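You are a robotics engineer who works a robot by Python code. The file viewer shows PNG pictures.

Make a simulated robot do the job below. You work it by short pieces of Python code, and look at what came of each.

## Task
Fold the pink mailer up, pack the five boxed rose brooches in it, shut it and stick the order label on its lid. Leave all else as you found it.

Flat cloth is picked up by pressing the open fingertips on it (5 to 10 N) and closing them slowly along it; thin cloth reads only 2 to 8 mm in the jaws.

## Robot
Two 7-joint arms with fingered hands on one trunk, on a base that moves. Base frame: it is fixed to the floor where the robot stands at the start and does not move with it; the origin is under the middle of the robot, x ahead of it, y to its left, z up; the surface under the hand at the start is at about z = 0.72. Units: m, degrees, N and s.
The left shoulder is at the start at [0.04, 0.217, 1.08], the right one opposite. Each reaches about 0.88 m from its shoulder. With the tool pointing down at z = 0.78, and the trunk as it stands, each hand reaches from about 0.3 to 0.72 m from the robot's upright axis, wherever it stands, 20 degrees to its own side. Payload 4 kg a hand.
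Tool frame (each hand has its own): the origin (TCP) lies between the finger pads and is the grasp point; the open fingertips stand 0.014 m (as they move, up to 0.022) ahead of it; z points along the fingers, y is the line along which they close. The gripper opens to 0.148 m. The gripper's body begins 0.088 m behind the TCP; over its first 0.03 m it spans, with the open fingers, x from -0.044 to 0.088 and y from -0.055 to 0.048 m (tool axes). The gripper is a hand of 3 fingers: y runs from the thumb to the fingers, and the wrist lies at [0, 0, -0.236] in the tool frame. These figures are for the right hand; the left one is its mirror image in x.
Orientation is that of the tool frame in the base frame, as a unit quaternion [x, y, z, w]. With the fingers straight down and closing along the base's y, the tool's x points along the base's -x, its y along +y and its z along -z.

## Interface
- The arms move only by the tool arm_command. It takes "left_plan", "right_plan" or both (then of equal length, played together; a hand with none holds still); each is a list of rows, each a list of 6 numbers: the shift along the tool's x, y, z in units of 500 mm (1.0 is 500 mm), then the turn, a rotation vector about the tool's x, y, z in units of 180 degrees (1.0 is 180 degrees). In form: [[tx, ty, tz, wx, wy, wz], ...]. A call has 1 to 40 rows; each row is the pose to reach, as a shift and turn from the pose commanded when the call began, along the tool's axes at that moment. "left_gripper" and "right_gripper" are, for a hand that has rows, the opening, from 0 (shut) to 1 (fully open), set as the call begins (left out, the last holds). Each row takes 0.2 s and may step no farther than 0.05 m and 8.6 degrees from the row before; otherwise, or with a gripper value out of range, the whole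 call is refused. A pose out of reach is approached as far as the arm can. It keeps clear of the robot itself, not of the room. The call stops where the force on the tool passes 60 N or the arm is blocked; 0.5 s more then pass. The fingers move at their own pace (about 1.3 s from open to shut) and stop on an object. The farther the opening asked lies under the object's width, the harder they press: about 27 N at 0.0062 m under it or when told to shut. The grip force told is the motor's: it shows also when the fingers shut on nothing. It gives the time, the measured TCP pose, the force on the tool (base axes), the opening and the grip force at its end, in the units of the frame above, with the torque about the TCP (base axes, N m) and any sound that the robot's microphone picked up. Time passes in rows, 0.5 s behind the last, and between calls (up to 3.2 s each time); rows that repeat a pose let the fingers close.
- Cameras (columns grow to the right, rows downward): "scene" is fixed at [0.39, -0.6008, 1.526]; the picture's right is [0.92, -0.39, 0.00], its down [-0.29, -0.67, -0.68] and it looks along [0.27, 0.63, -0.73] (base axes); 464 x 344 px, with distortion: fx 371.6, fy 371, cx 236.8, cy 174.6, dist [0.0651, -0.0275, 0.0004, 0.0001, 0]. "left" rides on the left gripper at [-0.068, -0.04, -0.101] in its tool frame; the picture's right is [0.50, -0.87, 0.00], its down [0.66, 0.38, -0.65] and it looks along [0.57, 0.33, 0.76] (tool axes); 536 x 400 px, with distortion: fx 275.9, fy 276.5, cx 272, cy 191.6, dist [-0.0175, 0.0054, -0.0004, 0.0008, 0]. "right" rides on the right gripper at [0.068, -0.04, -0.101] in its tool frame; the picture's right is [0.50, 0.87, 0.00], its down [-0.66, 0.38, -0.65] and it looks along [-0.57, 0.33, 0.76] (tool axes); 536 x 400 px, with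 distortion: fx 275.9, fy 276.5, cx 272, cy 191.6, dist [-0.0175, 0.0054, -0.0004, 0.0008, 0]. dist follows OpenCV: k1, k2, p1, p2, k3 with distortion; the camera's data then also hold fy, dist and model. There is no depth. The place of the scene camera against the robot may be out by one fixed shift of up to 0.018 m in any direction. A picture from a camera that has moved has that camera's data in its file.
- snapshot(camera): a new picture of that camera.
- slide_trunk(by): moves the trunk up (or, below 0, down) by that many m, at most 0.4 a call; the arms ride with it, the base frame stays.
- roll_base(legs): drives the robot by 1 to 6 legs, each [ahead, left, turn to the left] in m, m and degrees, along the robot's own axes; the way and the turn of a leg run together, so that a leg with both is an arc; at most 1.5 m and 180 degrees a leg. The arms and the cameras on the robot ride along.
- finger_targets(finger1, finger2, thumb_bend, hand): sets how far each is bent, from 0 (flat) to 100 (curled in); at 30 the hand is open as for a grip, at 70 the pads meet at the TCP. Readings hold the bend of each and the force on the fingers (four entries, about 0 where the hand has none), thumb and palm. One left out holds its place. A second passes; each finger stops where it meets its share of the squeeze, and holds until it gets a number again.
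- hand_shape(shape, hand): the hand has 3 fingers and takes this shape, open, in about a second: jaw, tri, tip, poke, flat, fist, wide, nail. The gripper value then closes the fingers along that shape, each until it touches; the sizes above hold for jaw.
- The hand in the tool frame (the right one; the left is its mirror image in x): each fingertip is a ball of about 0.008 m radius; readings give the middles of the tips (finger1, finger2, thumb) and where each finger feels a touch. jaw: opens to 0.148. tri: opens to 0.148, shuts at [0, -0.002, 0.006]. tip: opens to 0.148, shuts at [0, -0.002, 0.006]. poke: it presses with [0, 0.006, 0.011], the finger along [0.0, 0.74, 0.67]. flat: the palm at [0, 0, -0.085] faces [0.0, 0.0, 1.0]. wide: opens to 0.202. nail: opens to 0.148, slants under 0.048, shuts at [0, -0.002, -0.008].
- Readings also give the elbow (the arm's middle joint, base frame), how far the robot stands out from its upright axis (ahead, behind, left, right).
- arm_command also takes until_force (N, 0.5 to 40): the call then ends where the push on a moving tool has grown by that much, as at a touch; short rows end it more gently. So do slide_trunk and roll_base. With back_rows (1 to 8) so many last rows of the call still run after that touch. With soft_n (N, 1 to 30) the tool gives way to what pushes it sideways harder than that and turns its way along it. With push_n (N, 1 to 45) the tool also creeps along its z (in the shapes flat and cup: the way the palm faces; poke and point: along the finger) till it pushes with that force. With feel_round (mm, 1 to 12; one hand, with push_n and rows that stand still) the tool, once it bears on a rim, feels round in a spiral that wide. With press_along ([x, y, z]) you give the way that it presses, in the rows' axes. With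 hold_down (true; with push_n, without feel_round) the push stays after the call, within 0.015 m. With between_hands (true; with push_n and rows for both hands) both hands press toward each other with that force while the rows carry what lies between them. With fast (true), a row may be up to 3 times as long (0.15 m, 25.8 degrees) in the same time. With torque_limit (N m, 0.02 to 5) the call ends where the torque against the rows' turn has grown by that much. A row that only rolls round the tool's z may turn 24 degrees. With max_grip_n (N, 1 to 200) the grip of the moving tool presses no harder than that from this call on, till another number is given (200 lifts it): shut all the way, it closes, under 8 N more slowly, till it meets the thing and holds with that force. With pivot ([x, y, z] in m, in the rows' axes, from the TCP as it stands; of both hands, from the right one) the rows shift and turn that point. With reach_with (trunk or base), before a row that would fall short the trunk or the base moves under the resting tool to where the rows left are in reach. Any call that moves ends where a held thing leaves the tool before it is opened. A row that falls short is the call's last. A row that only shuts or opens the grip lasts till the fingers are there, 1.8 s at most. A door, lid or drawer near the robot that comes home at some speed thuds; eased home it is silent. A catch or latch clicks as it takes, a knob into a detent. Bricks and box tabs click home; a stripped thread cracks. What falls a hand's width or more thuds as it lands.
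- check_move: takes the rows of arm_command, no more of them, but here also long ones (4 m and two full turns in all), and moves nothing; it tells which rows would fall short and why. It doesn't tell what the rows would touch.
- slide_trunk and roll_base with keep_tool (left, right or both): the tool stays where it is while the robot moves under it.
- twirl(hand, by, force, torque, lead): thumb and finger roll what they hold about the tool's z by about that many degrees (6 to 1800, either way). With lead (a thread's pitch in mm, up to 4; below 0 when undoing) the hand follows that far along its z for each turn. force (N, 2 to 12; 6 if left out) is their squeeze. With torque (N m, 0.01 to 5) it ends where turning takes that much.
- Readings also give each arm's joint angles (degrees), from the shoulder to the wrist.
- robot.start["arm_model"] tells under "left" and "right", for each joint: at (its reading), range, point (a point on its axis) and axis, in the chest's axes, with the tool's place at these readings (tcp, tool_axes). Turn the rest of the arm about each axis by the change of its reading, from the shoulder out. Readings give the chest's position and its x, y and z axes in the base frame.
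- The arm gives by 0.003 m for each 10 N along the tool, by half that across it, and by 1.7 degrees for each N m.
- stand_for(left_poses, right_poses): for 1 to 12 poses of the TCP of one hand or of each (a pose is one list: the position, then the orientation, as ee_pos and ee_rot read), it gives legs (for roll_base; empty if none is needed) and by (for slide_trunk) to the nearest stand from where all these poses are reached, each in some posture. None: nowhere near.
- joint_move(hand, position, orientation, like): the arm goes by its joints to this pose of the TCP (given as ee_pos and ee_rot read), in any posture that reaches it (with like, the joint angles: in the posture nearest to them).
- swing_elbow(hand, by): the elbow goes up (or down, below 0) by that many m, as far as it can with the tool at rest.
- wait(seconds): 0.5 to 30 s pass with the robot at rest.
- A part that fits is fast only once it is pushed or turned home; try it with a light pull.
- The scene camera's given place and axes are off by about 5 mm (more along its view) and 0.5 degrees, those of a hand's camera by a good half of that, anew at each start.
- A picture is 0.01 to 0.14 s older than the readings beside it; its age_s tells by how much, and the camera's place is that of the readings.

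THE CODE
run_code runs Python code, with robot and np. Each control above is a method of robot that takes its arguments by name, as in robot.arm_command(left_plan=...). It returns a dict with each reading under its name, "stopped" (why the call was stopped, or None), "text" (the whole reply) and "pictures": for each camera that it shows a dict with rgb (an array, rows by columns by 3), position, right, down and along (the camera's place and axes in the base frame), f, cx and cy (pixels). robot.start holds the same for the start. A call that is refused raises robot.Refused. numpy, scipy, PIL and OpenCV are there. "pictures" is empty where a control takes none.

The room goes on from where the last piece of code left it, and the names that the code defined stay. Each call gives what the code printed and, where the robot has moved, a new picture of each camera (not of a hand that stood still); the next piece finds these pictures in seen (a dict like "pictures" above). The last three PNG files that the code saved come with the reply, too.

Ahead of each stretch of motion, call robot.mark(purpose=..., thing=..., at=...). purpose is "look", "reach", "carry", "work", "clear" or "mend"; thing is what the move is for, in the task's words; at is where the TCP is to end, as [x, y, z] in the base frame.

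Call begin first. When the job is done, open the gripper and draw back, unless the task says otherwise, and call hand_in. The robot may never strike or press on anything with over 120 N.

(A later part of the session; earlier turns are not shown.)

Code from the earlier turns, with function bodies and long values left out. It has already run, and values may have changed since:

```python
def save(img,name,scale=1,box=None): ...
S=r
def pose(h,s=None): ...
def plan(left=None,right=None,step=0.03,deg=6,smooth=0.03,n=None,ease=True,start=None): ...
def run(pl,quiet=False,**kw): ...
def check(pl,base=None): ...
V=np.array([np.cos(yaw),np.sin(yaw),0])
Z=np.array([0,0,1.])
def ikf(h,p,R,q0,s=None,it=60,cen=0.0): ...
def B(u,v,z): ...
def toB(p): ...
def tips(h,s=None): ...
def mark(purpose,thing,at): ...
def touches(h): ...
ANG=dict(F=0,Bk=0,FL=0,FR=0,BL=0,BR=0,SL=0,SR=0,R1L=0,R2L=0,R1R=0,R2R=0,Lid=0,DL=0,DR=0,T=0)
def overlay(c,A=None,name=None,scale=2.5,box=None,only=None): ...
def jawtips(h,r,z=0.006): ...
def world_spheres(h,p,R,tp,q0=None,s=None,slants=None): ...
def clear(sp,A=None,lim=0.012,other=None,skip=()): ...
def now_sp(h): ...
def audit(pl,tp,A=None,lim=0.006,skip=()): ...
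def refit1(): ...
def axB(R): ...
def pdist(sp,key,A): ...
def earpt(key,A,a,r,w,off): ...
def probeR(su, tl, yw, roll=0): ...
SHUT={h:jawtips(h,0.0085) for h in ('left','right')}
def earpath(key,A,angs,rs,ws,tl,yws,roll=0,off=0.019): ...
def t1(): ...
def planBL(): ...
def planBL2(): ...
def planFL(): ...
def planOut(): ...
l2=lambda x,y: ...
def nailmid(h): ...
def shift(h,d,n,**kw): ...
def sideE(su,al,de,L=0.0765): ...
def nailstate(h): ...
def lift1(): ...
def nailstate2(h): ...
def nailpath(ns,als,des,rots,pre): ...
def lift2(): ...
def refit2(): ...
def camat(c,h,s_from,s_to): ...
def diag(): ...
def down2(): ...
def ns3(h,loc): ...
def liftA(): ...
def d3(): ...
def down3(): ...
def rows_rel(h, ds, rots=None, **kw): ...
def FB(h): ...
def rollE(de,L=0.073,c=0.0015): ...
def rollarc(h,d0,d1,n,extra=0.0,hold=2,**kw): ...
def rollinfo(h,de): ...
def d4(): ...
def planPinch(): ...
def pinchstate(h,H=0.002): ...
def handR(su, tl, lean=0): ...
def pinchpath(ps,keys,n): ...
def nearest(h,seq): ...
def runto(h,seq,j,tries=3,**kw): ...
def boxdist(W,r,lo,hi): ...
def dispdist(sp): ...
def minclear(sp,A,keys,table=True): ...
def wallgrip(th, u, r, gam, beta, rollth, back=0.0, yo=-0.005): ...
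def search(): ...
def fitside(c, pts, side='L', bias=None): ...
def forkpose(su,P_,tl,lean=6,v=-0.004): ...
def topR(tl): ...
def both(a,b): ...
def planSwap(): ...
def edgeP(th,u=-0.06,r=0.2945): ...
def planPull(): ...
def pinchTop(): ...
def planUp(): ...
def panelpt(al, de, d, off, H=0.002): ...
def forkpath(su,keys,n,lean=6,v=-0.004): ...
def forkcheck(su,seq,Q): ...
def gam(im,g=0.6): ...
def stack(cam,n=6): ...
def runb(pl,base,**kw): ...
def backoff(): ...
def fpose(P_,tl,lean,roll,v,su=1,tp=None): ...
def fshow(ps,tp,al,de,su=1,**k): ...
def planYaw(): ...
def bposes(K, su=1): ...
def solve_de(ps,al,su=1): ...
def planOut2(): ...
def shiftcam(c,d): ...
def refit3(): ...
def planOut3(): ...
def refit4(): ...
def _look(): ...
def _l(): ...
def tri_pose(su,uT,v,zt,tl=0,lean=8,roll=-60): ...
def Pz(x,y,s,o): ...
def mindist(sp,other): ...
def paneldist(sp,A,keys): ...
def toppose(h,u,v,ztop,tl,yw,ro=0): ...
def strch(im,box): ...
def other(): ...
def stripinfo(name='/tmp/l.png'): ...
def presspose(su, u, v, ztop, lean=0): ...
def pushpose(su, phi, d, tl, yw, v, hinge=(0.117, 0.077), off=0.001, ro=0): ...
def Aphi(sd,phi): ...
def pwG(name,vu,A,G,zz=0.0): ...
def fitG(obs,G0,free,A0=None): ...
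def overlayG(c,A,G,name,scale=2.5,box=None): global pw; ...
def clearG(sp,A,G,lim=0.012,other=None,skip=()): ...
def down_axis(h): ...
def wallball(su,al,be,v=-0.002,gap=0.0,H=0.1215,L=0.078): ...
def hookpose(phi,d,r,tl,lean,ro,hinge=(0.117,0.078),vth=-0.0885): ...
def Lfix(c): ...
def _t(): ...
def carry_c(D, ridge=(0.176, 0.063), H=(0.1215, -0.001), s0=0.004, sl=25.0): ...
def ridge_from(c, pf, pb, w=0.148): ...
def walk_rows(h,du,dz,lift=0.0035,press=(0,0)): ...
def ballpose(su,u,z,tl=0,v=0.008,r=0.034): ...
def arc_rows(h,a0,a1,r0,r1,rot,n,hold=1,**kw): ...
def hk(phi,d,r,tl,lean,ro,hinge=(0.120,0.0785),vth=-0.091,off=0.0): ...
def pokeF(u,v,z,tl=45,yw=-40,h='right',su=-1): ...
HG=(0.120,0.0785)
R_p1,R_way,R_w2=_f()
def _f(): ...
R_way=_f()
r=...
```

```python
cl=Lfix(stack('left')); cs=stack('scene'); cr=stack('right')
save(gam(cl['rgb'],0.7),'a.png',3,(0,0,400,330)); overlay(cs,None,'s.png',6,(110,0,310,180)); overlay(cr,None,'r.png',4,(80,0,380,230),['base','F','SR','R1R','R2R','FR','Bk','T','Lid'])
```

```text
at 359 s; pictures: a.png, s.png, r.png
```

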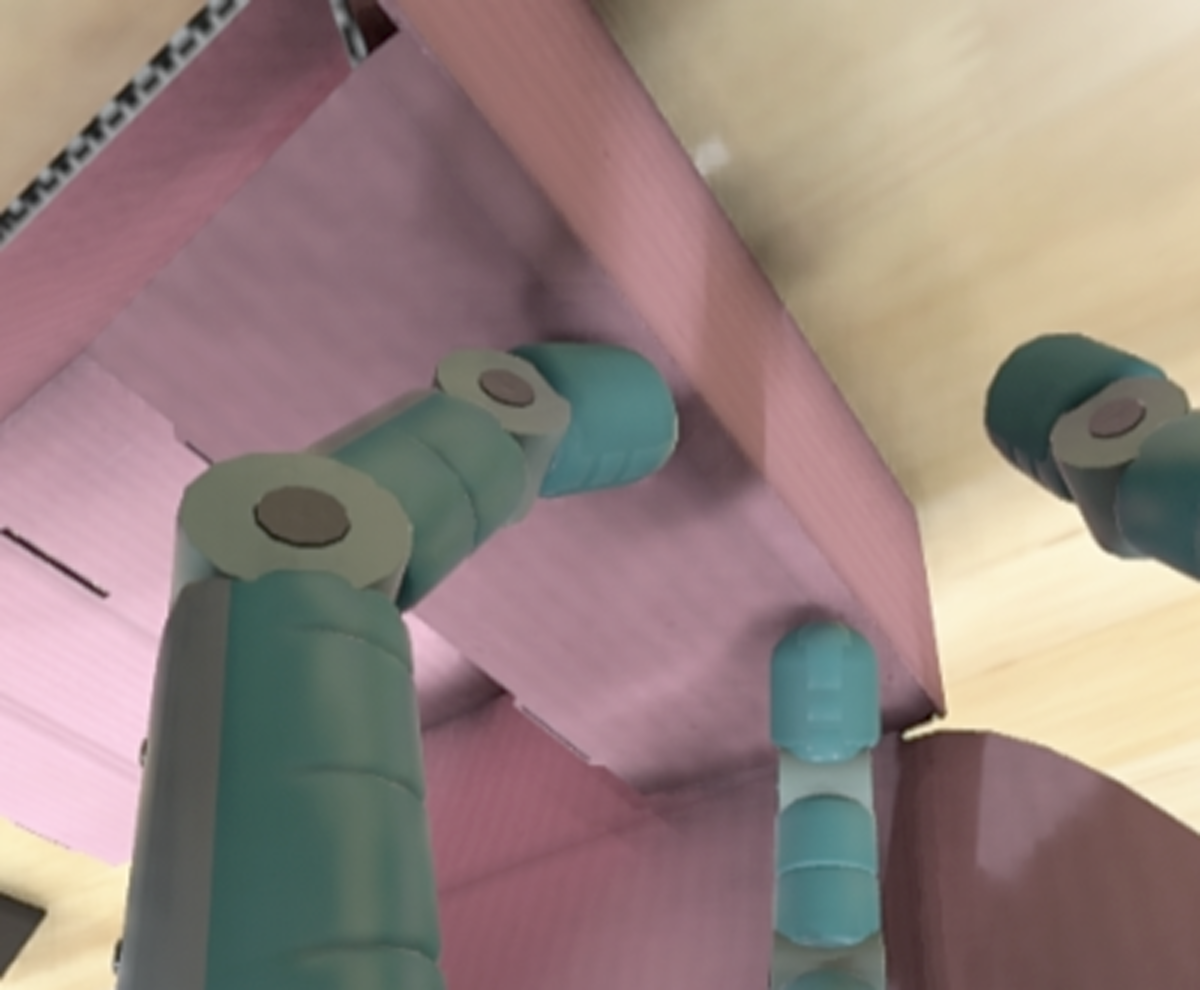

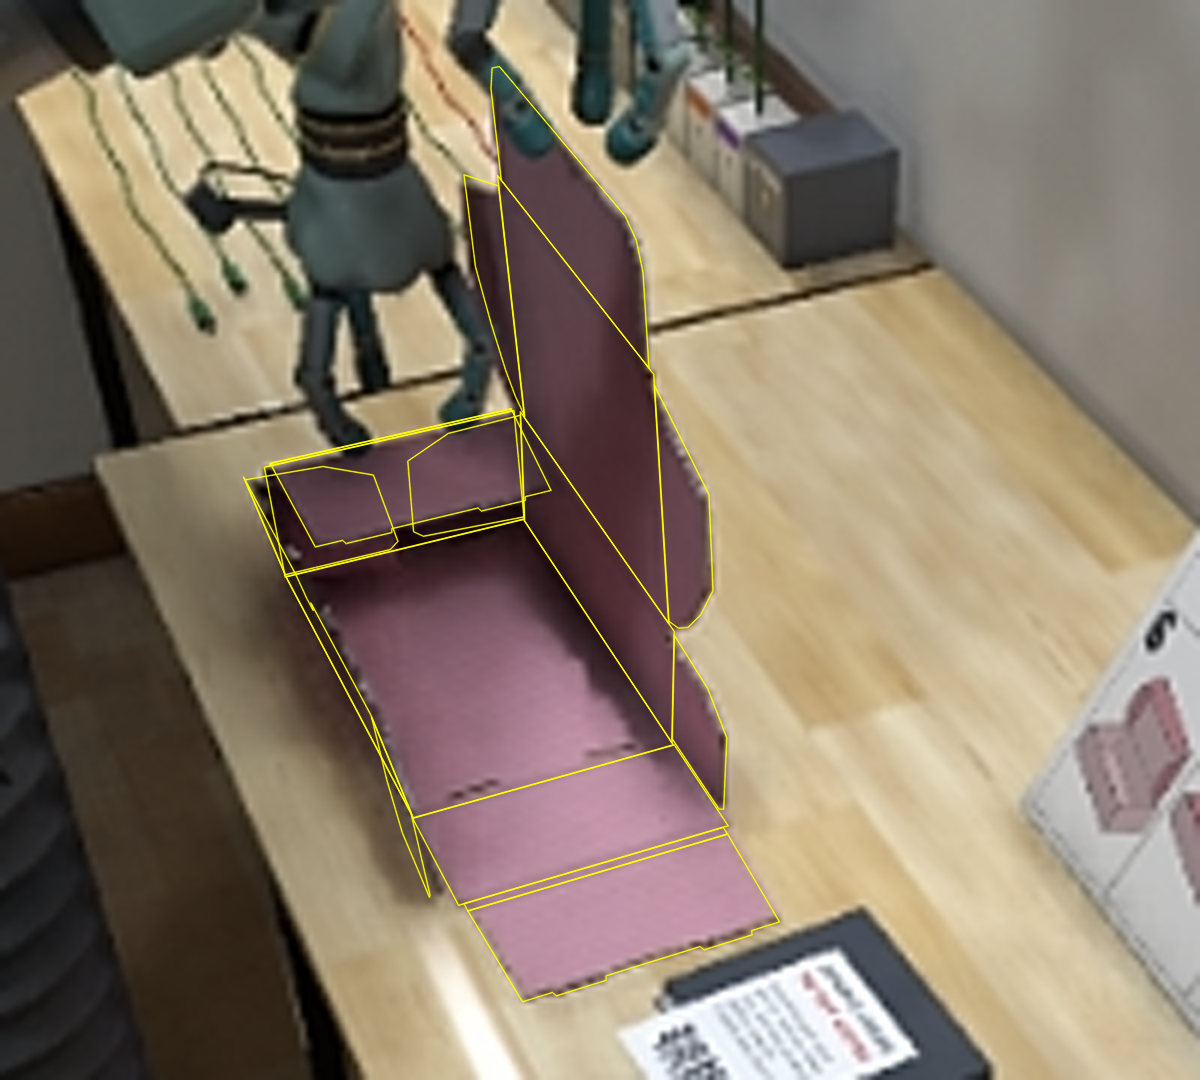

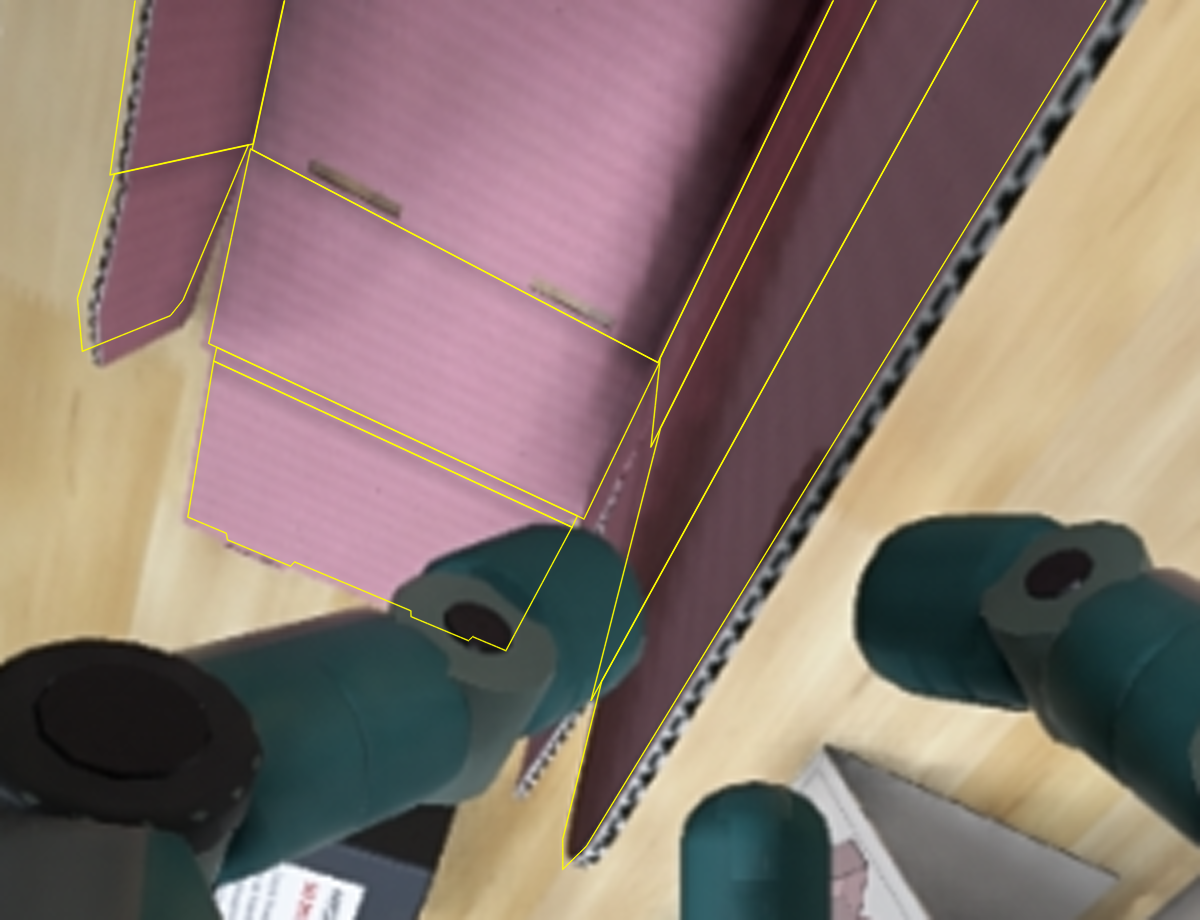

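```python
cs=stack('scene',12)
g=dict(cs,rgb=gam(cs['rgb'],0.55))
save(g['rgb'],'a.png',14,(145,60,210,110))
overlay(g,dict(ANG,F=83,FL=120,R1L=58,R2L=45),'s.png',14,(145,60,210,110),['F','FL','R2L','base'])
```

```text
at 359 s; pictures: a.png, s.png
```

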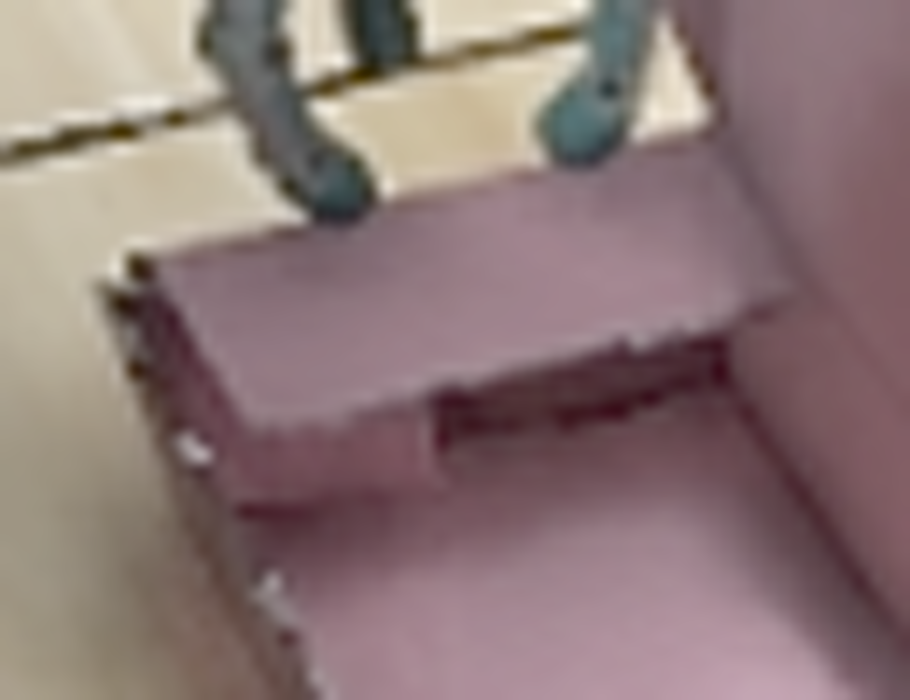

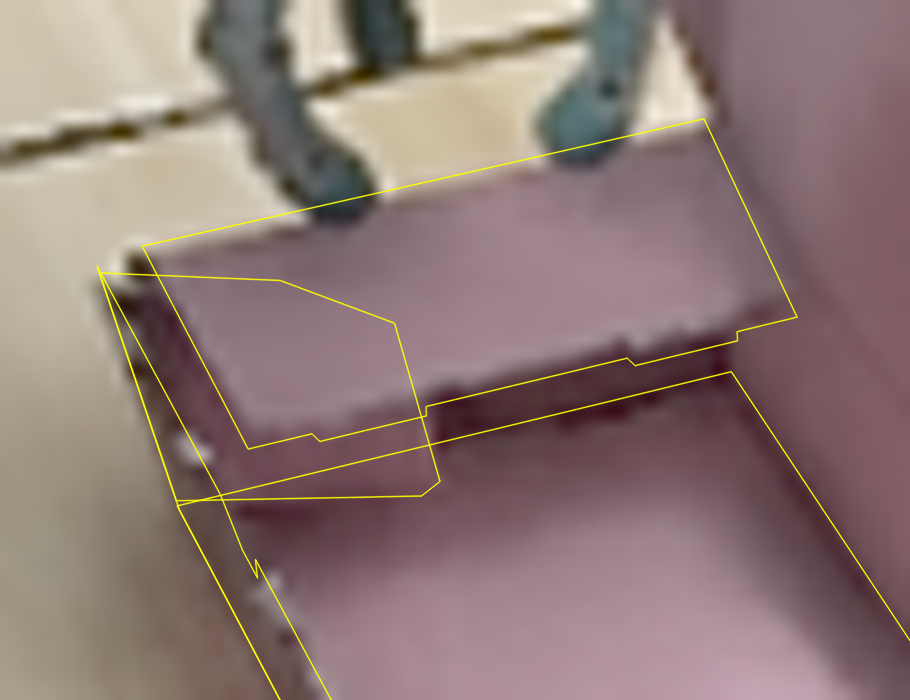

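```python
ANG.update(F=83,FL=118,R1L=58,R2L=43,SL=89)
def _f():
    spL=now_sp('left'); out=[]; A=dict(ANG,F=89,FL=90,R1L=80,R2L=100,SL=90); q0=np.array([90,25,-110,110,90,-50,120.])
    for tl in (20,28,36,44):
      for lean in (-20,-10,0,10):
        for ro in (-30,-15,0,15):
          for r in (0.03,0.04,0.05):
           for d in (0.035,0.045):
            tp=jawtips('right',r); p,R=hk(0,d,r,tl,lean,ro,(0.116,0.077),-0.088); t=toB(p+R.apply(tp))
            if t[:,2].min()<0.014 or t[2,2]<0.028 or t[2,2]>0.06 or t[0,1]<-0.06: continue
            sp=world_spheres('right',p,R,tp); nm,W,rr=sp[:3]
            D=(np.linalg.norm(W[:,None]-spL[1],axis=2)-rr[:,None]-spL[2]).min()
            out.append((round(D,3),tl,lean,ro,r,d,t.round(3).tolist(),clear(sp,A,0.005,skip=('FL','BL','SL'))))
    out.sort(key=lambda o:-o[0]); return out
O=_f(); print(len(O))
for o in [o for o in O if o[-1].count('=')<=3][:30]: print(o)
```

```text
40
(np.float64(0.006), 36, -10, 15, 0.03, 0.035, [[0.107, -0.037, 0.042], [0.066, -0.056, 0.015], [0.096, -0.088, 0.043]], 'f1-tip:R2L=-2 th-tip:F=0 th-mid:F=2')
(np.float64(0.0), 28, 0, 15, 0.03, 0.035, [[0.107, -0.038, 0.042], [0.062, -0.051, 0.018], [0.095, -0.088, 0.036]], 'f1-tip:R2L=-2 th-tip:F=1 f1-mid:R2L=4')
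(np.float64(-0.008), 28, -10, 15, 0.04, 0.035, [[0.106, -0.021, 0.042], [0.047, -0.044, 0.014], [0.091, -0.088, 0.045]], 'f1-tip:R2L=-2 th-mid:F=-0 th-tip:F=0')
at 359 s; pictures: none, as the robot has not moved
```

```python
def _f():
    pl=plan(right=R_way,step=0.035,deg=7,smooth=0.03)
    audit(pl,{'right':SHUT['right']},ANG,0.008)
    pk=plan(right=[pokeF(0.06,-0.089,0.062,50,-32)],start={'right':R_way[-1]},step=0.006)
    pl['right']=pl['right']+pk['right']+pk['right'][-1:]
    check(pl)
    mark('mend','front wall of the pink mailer',pl['right'][-1][0])
    r=run(pl,right_gripper=0.0)
    print(FB('left'),FB('right'),toB(tips('left')).round(4),toB(tips('right')).round(4),touches('right'))
_f()
cs=stack('scene',8); save(gam(cs['rgb'],0.6),'s.png',10,(130,40,230,130))
cl=Lfix(stack('left')); save(gam(cl['rgb'],0.7),'a.png',3,(0,0,400,330))
```

```text
audit 11 rows:
every row is in reach
right fingertips at the last pose, as now bent (base frame): [[0.567, 0.511, 0.794], [0.568, 0.484, 0.766], [0.537, 0.506, 0.77]]
t 362.4 stopped: None {}
  right pos [0.5538, 0.4948, 0.7805] F [-2.4, 0.0, 1.2] M [-0.01, 0.01, -0.05] w 0.0 gf 18.5 ff [0.0, 1.2, 0.0, 0.0, 0.0, 0.0] q [48.8, 37.5, -87.9, 135.4, 36.8, -66.0, 128.9]
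   | left_touch: [[-0.0302, 0.0162, 0.015], [0.0299, 0.0166, 0.0155], -]
   | right_touch: [-, [-0.0185, 0.0193, -0.0051], -]
   | right joints allow a turn about the tool's z of: [90.0, -360.0]
[ 0.1  0.  18.6] [ 0.1 -2.4  1.2] [[ 0.1176 -0.0204  0.0861]
 [ 0.1171  0.0393  0.0866]
 [ 0.1696  0.0097  0.0862]] [[ 0.0571 -0.0898  0.0582]
 [ 0.0501 -0.0897  0.0515]
 [ 0.0561 -0.0976  0.0527]] [None, array([ 0.0283, -0.079 ,  0.0541]), None]
at 363 s; pictures: scene, right, s.png, a.png
```

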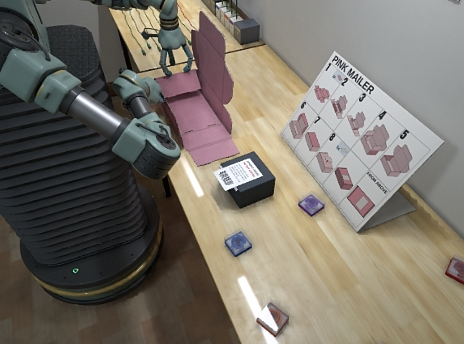

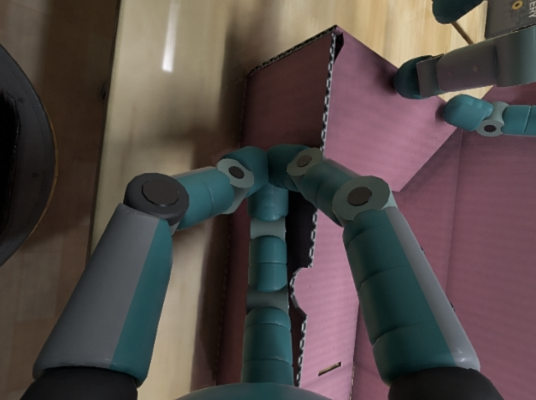

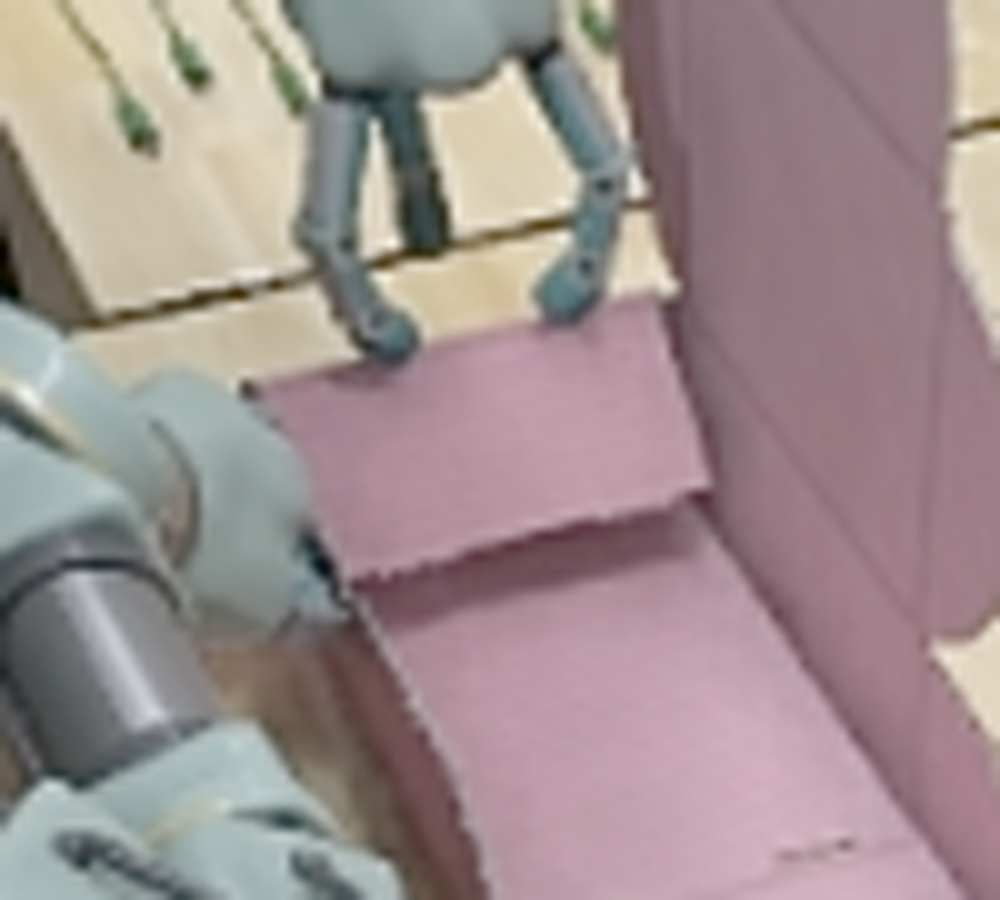

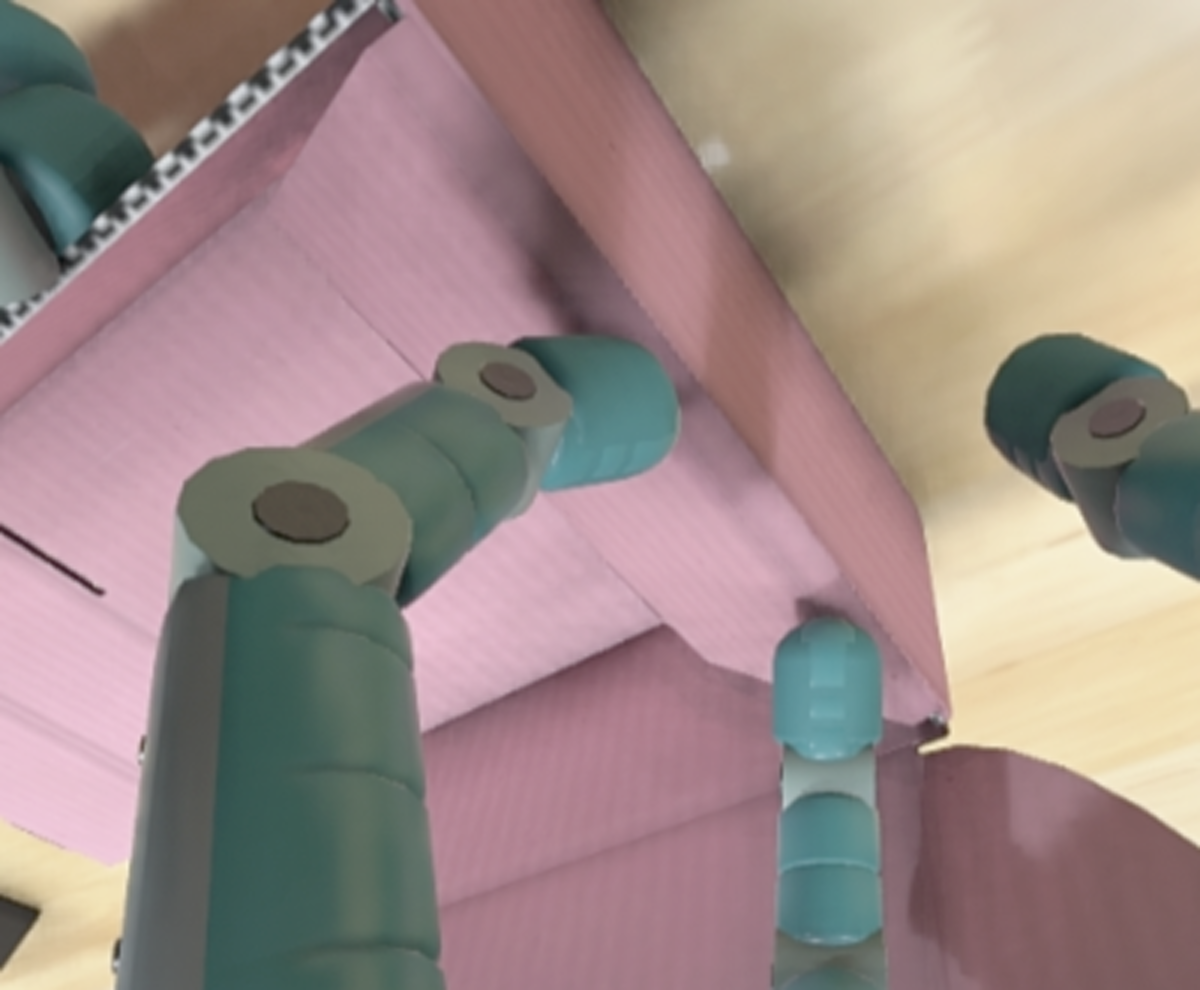

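```python
mark('work','top of the left side wall',pose('left')[0]-Z*0.002)
r=rows_rel('left',[(-0.0005,0,-0.0015),(-0.001,0,-0.003),(-0.0015,0,-0.004),(-0.0015,0,-0.004)],push_n=36,press_along=down_axis('left'),hold_down=True)
print(toB(tips('left')).round(4),touches('left'),FB('left'),FB('right'),other())
cs=stack('scene',8); save(gam(cs['rgb'],0.7),'s.png',10,(130,40,230,130))
cl=Lfix(stack('left')); save(gam(cl['rgb'],0.8),'a.png',3,(0,0,400,330))
cr=stack('right'); save(gam(cr['rgb'],0.7),'r.png',5,(290,0,536,220))
```

```text
t 364.0 stopped: None {}
  left pos [0.655, 0.5799, 0.8116] F [-0.8, 1.1, 36.0] M [-0.46, 0.3, -0.1] w 0.0533 gf 0.0 ff [21.7, 13.6, 0.0, 0.0, 0.0, 0.0] q [62.8, 26.2, -65.7, 105.8, 119.2, -135.3, 33.5]
   | left_touch: [[-0.031, 0.0126, 0.0132], [0.03, 0.0124, 0.0142], -]
   | right_touch: [-, [-0.0194, 0.0186, -0.0048], -]
   | left joints allow a turn about the tool's z of: [220.0, -150.0]
[[ 0.1165 -0.0204  0.0841]
 [ 0.1153  0.0389  0.0855]
 [ 0.1667  0.0098  0.0835]] [array([ 0.1193, -0.0215,  0.0763]), array([0.1193, 0.0395, 0.0755]), None] [ 1.1 -0.8 36. ] [-0.1 -0.7  0. ] []
at 364 s; pictures: scene, s.png, a.png, r.png
```

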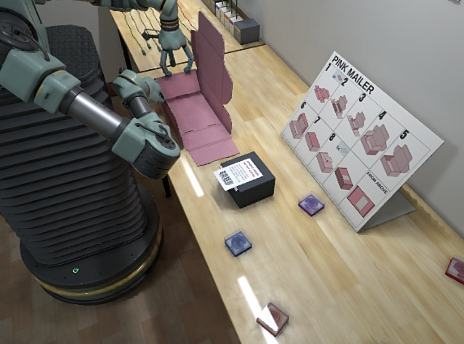

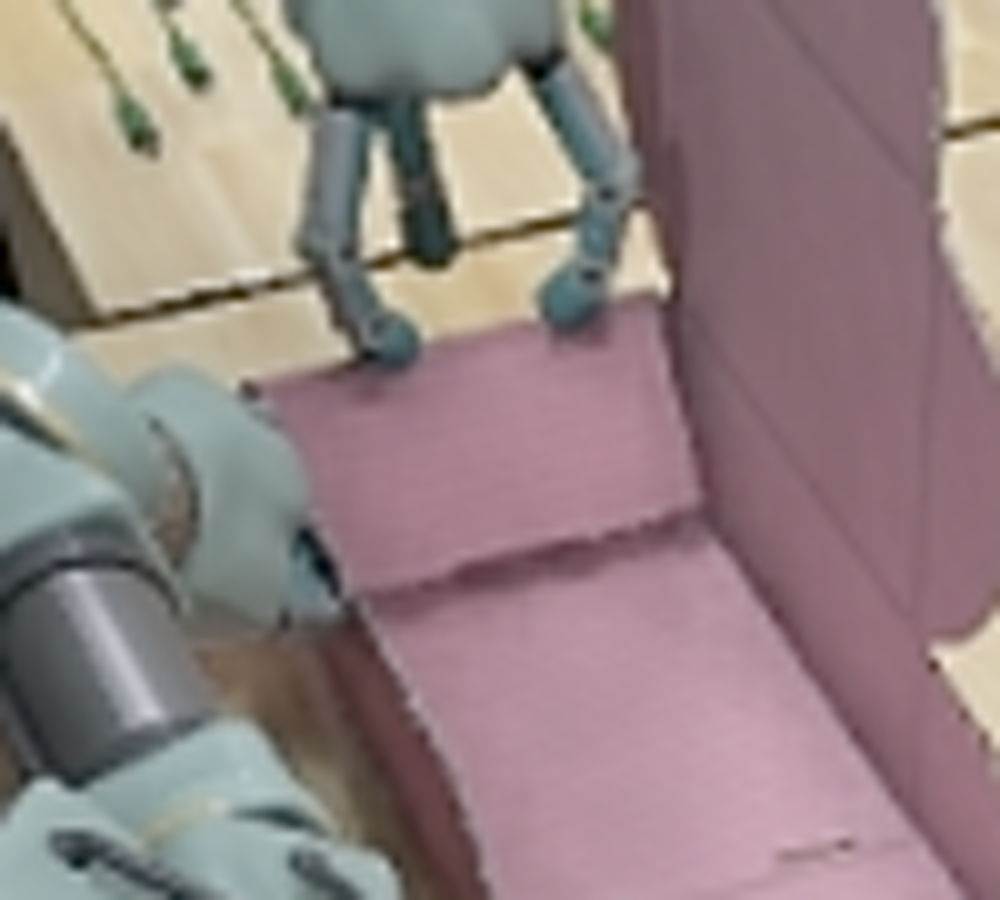

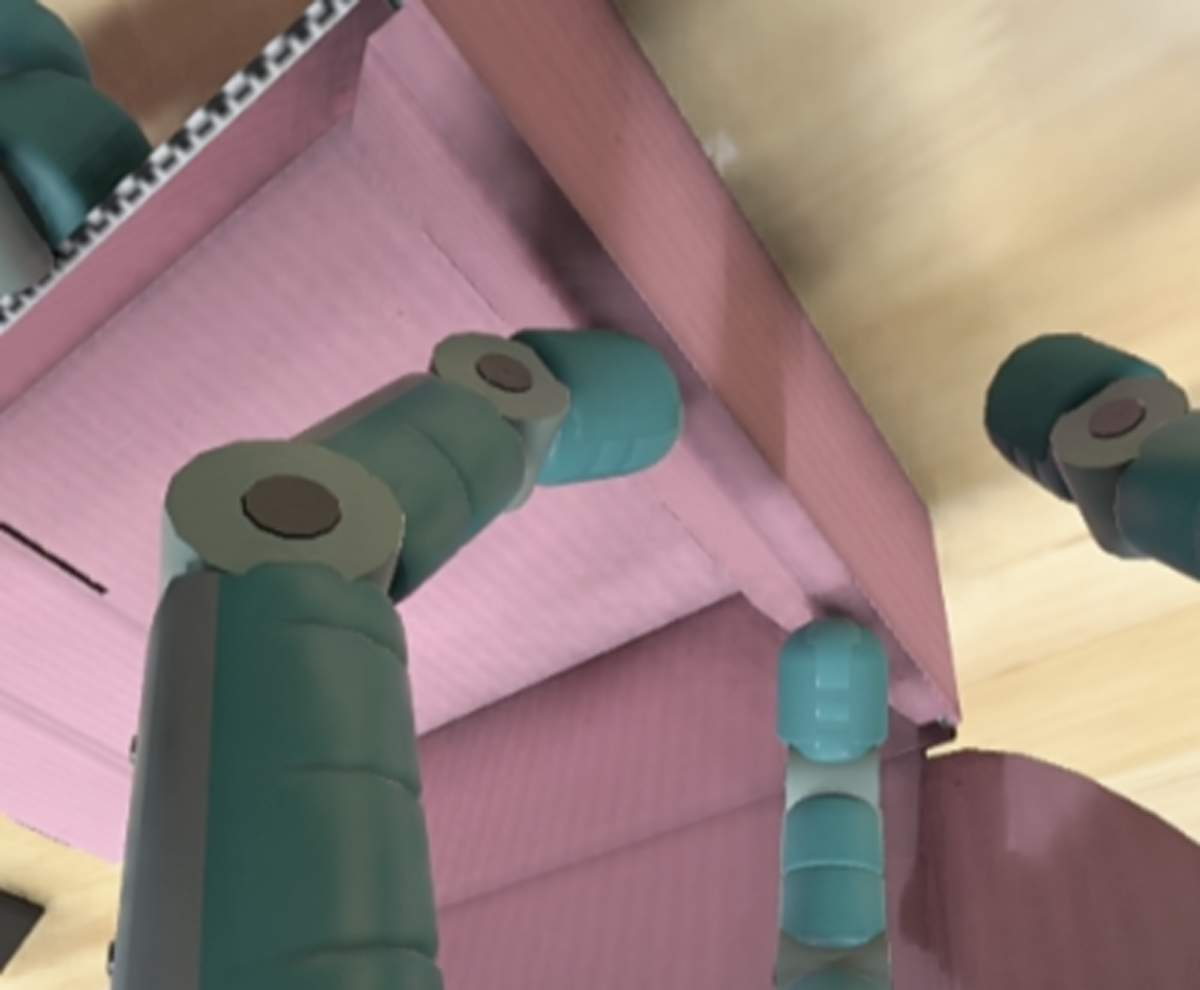

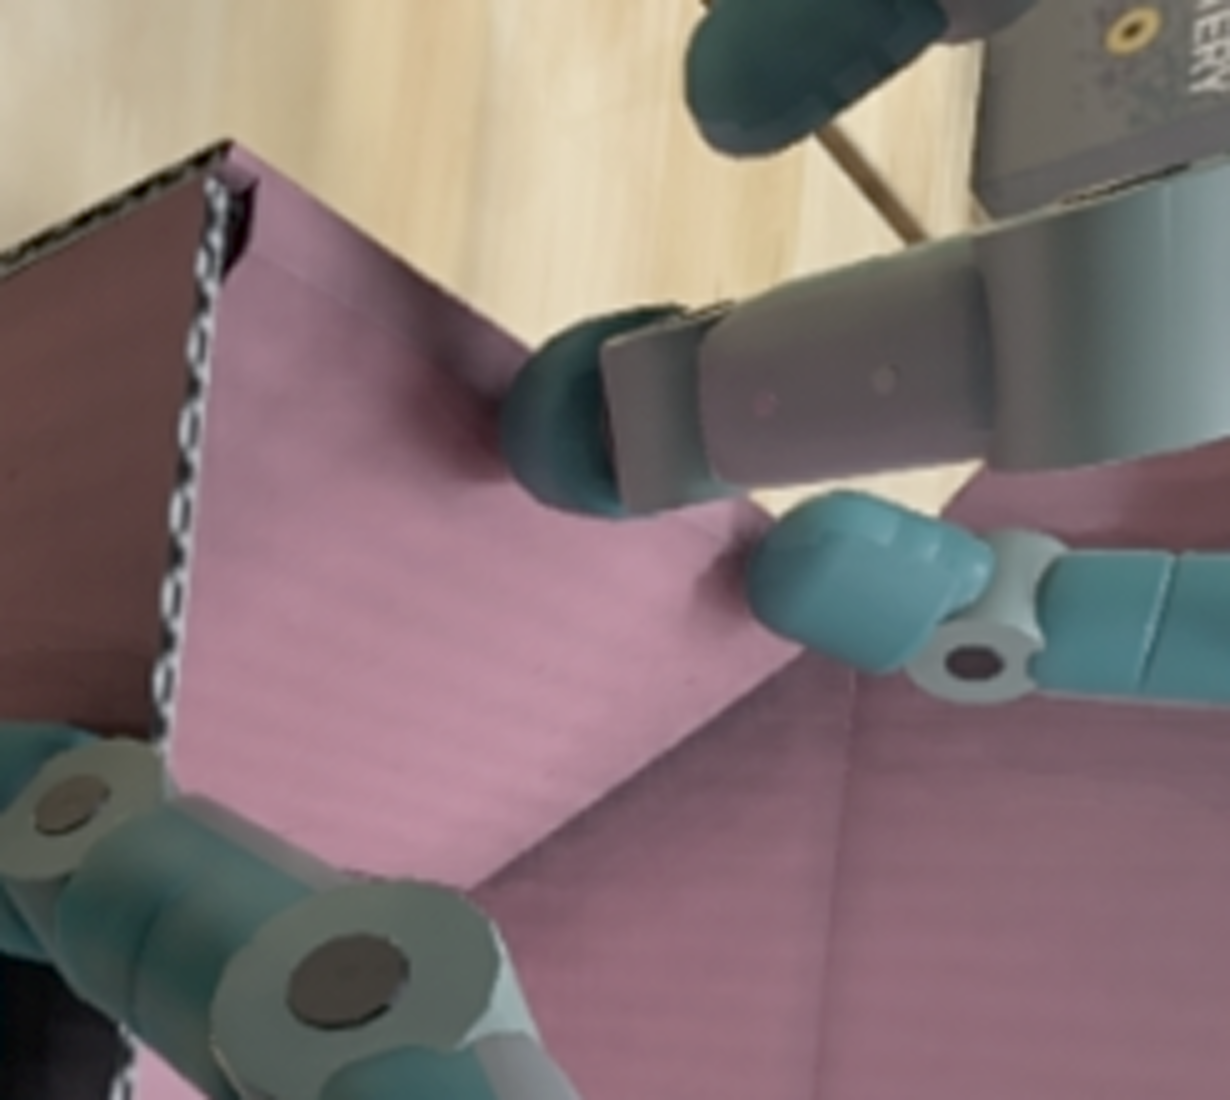

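```python
ANG.update(F=86,FL=90,BL=90,SL=90,R1L=75,R2L=75,Bk=84,Lid=2)
HG=(0.1175,0.0765)
def _f():
    P=lambda ph,off=0.0,v=0.012:pushpose(1,ph,0.047,58,-11,v,HG,off)
    w=[pokeF(0.058,-0.102,0.072,50,-32),pokeF(0.056,-0.098,0.108,50,-28),pokeF(0.05,-0.03,0.104,55,-14),pokeF(0.055,0.016,0.075,58,-11),P(32,0.008)]
    pl=plan(right=w,step=0.025,smooth=0.018)
    audit(pl,{'right':SHUT['right']},dict(ANG,F=84),0.008)
    sw=[P(ph) for ph in (28,22,17,12,8,6,6)]
    pl['right']+=sw; check(pl)
    return pl
plS=_f()
```

```text
audit 9 rows:
  0 r: f1-tip:F=3 f2-tip:F=4 f2-mid:F=7 f2-prox:F=7
  1 r: f2-tip:F=7
  3 r: f1-tip:other f1-prox=30
  4 r: f1-tip:other f1-prox=30
  5 r: f1-tip:other f1-mid=38
  6 r: f1-tip:other f2-tip=38
  7 r: f1-tip:other f2-tip=32
  8 r: th-tip:R2L=6 f1-tip:R2L=8 f1-tip:other f2-tip=32
every row is in reach
right fingertips at the last pose, as now bent (base frame): [[0.658, 0.55, 0.751], [0.659, 0.544, 0.743], [0.649, 0.548, 0.746]]
at 364 s; pictures: scene
```

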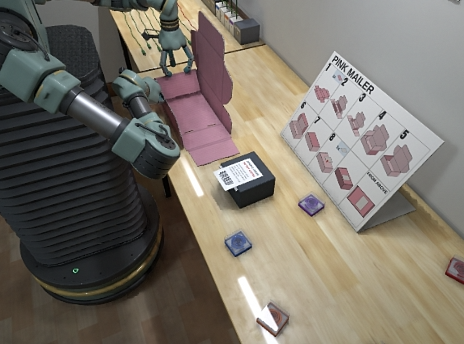

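```python
mark('work','left inner wall of the pink mailer',plS['right'][-1][0])
r=run(plS)
print(toB(tips('left')).round(4),touches('left'),FB('left'),FB('right'),toB(tips('right')).round(4),touches('right'),other())
cl=Lfix(stack('left')); save(gam(cl['rgb'],0.8),'a.png',3,(0,0,400,330))
cr=stack('right'); save(gam(cr['rgb'],0.7),'r.png',2.5)
```

```text
t 367.5 stopped: None {}
  right pos [0.6583, 0.5359, 0.7552] F [3.5, -11.4, 8.5] M [0.08, -0.03, -0.08] w 0.0 gf 17.9 ff [0.1, 0.1, 0.0, 0.0, 0.0, 0.0] q [64.2, 30.6, -99.6, 98.1, 90.2, -17.1, 62.7]
   | left_touch: [[-0.0317, 0.0127, 0.0139], [0.0327, 0.0119, 0.0153], -]
   | right joints allow a turn about the tool's z of: [180.0, -360.0]
[[ 0.1159 -0.0209  0.084 ]
 [ 0.1162  0.0386  0.0841]
 [ 0.1674  0.0093  0.0839]] [array([ 0.12  , -0.0229,  0.0759]), array([0.1204, 0.0415, 0.0747]), None] [ 5.4 -2.2 37.1] [-11.5   3.1   8.5] [[0.0952 0.0153 0.0344]
 [0.09   0.0149 0.0258]
 [0.0929 0.006  0.0297]] [] []
at 368 s; pictures: scene, right, a.png, r.png
```

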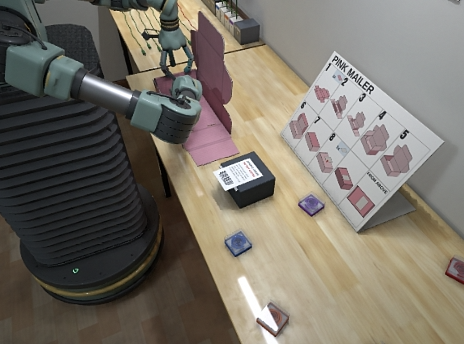

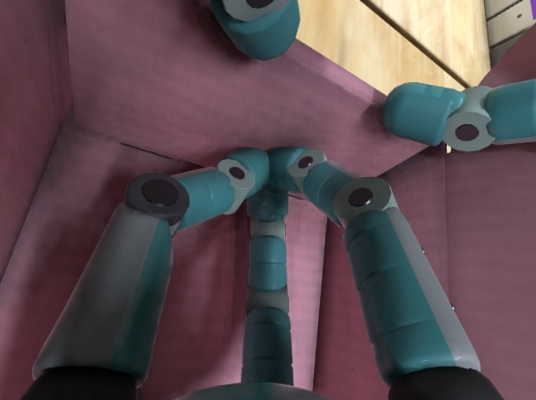

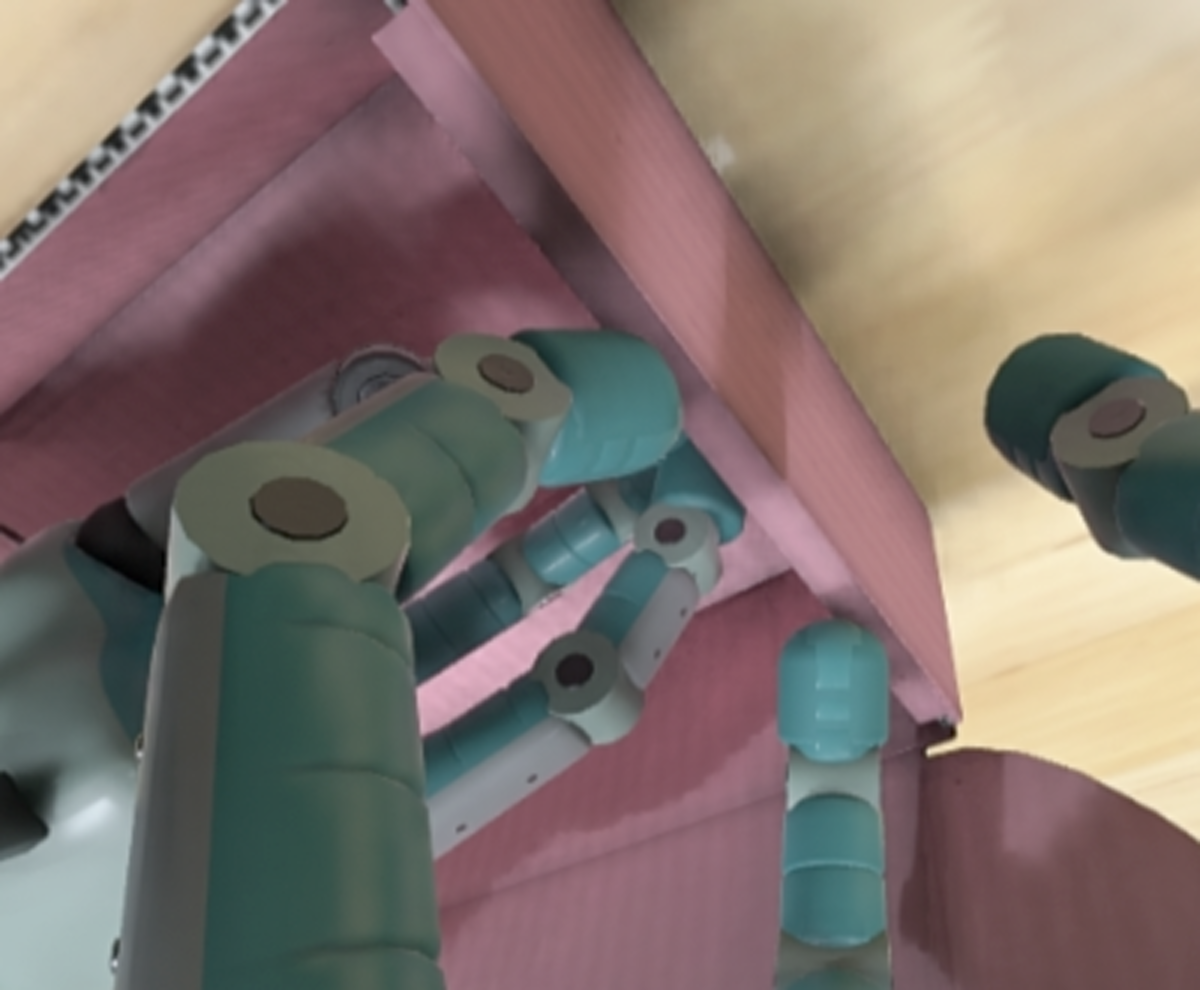

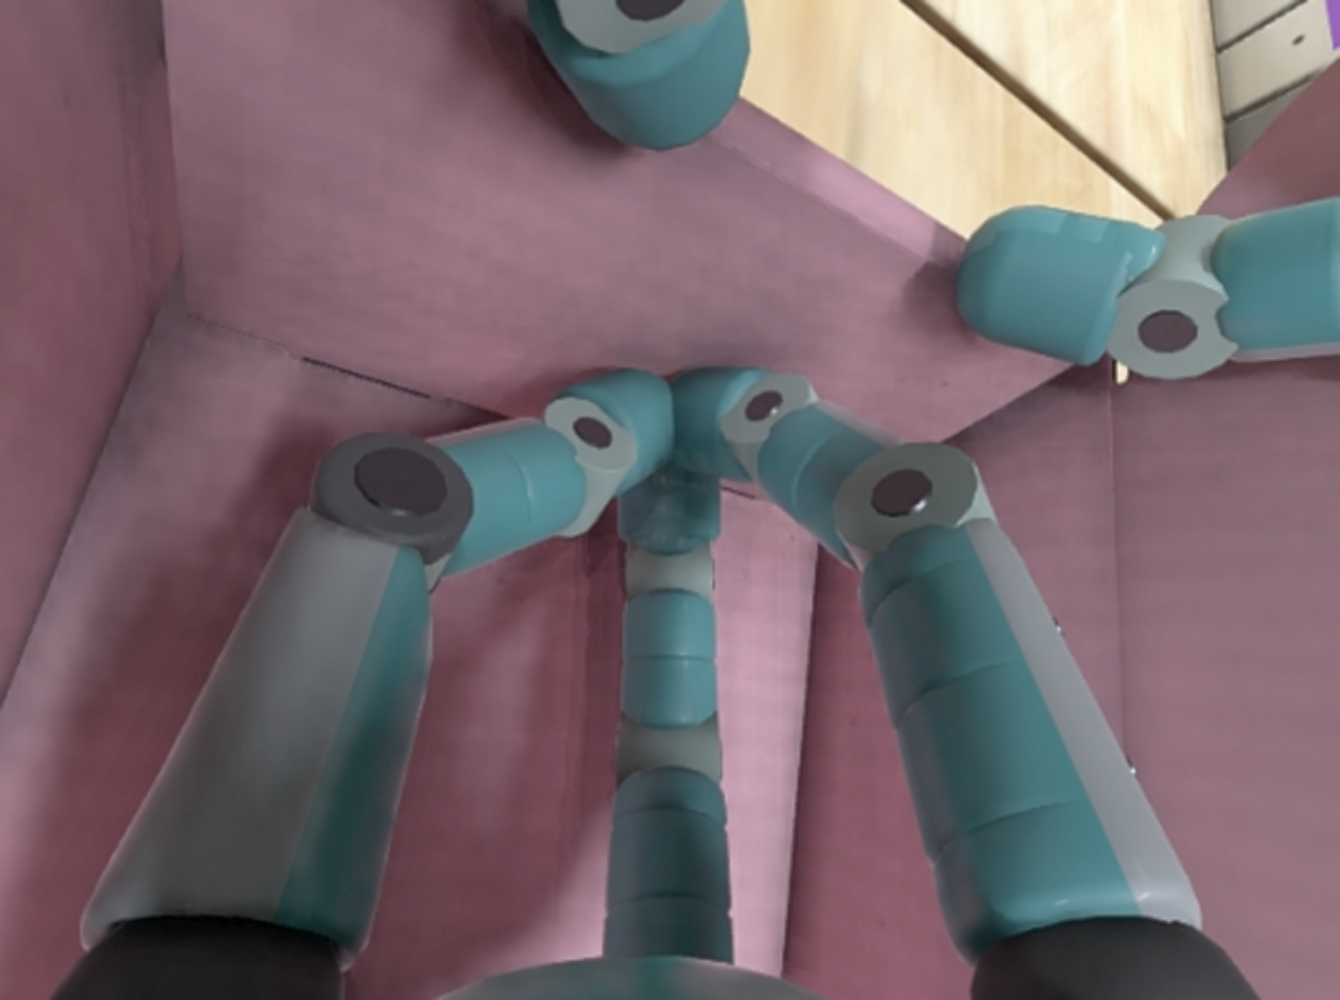

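```python
r=rows_rel('right',[(0.001,-0.0005,0.0025),(0.004,-0.001,0.004),(0.007,-0.001,0.005),(0.010,-0.001,0.0052),(0.010,-0.001,0.0052)],until_force=12)
print(toB(tips('left')).round(4),touches('left'),FB('left'),FB('right'),toB(tips('right')).round(4),touches('right'),other())
cr=stack('right'); save(gam(cr['rgb'],0.7),'r.png',2.5)
```

```text
t 369.2 stopped: stopped in row 5 (right hand): the force on the tool changed by as much as was asked; the commanded pose now lies on the row's line, as far along as the tool got {}
  right pos [0.6582, 0.5368, 0.7549] F [2.1, -7.2, 1.8] M [0.0, 0.01, -0.01] w 0.0 gf 18.5 ff [0.1, 0.0, 0.0, 0.0, 0.0, 0.0] q [64.5, 30.6, -99.5, 98.8, 86.4, -18.0, 67.1]
   | left_touch: [[-0.0329, 0.0136, 0.0152], [0.0331, 0.0142, 0.0146], -]
   | right joints allow a turn about the tool's z of: [100.0, -360.0]
   | stopped in row 5 (right hand): the force on the tool changed by as much as was asked; the commanded pose now lies on the row's line, as far along as the tool got
[[ 0.1173 -0.0221  0.0841]
 [ 0.1157  0.0404  0.084 ]
 [ 0.1697  0.0095  0.0842]] [array([ 0.1213, -0.0237,  0.0749]), array([0.1204, 0.0423, 0.0757]), None] [ 5.8 -1.6 38. ] [-7.3  1.9  1.8] [[0.0952 0.0158 0.0327]
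 [0.091  0.0161 0.024 ]
 [0.0938 0.0059 0.0293]] [] ["stopped in row 5 (right hand): the force on the tool changed by as much as was asked; the commanded pose now lies on the row's line, as far along as the tool got"]
at 369 s; pictures: scene, r.png
```

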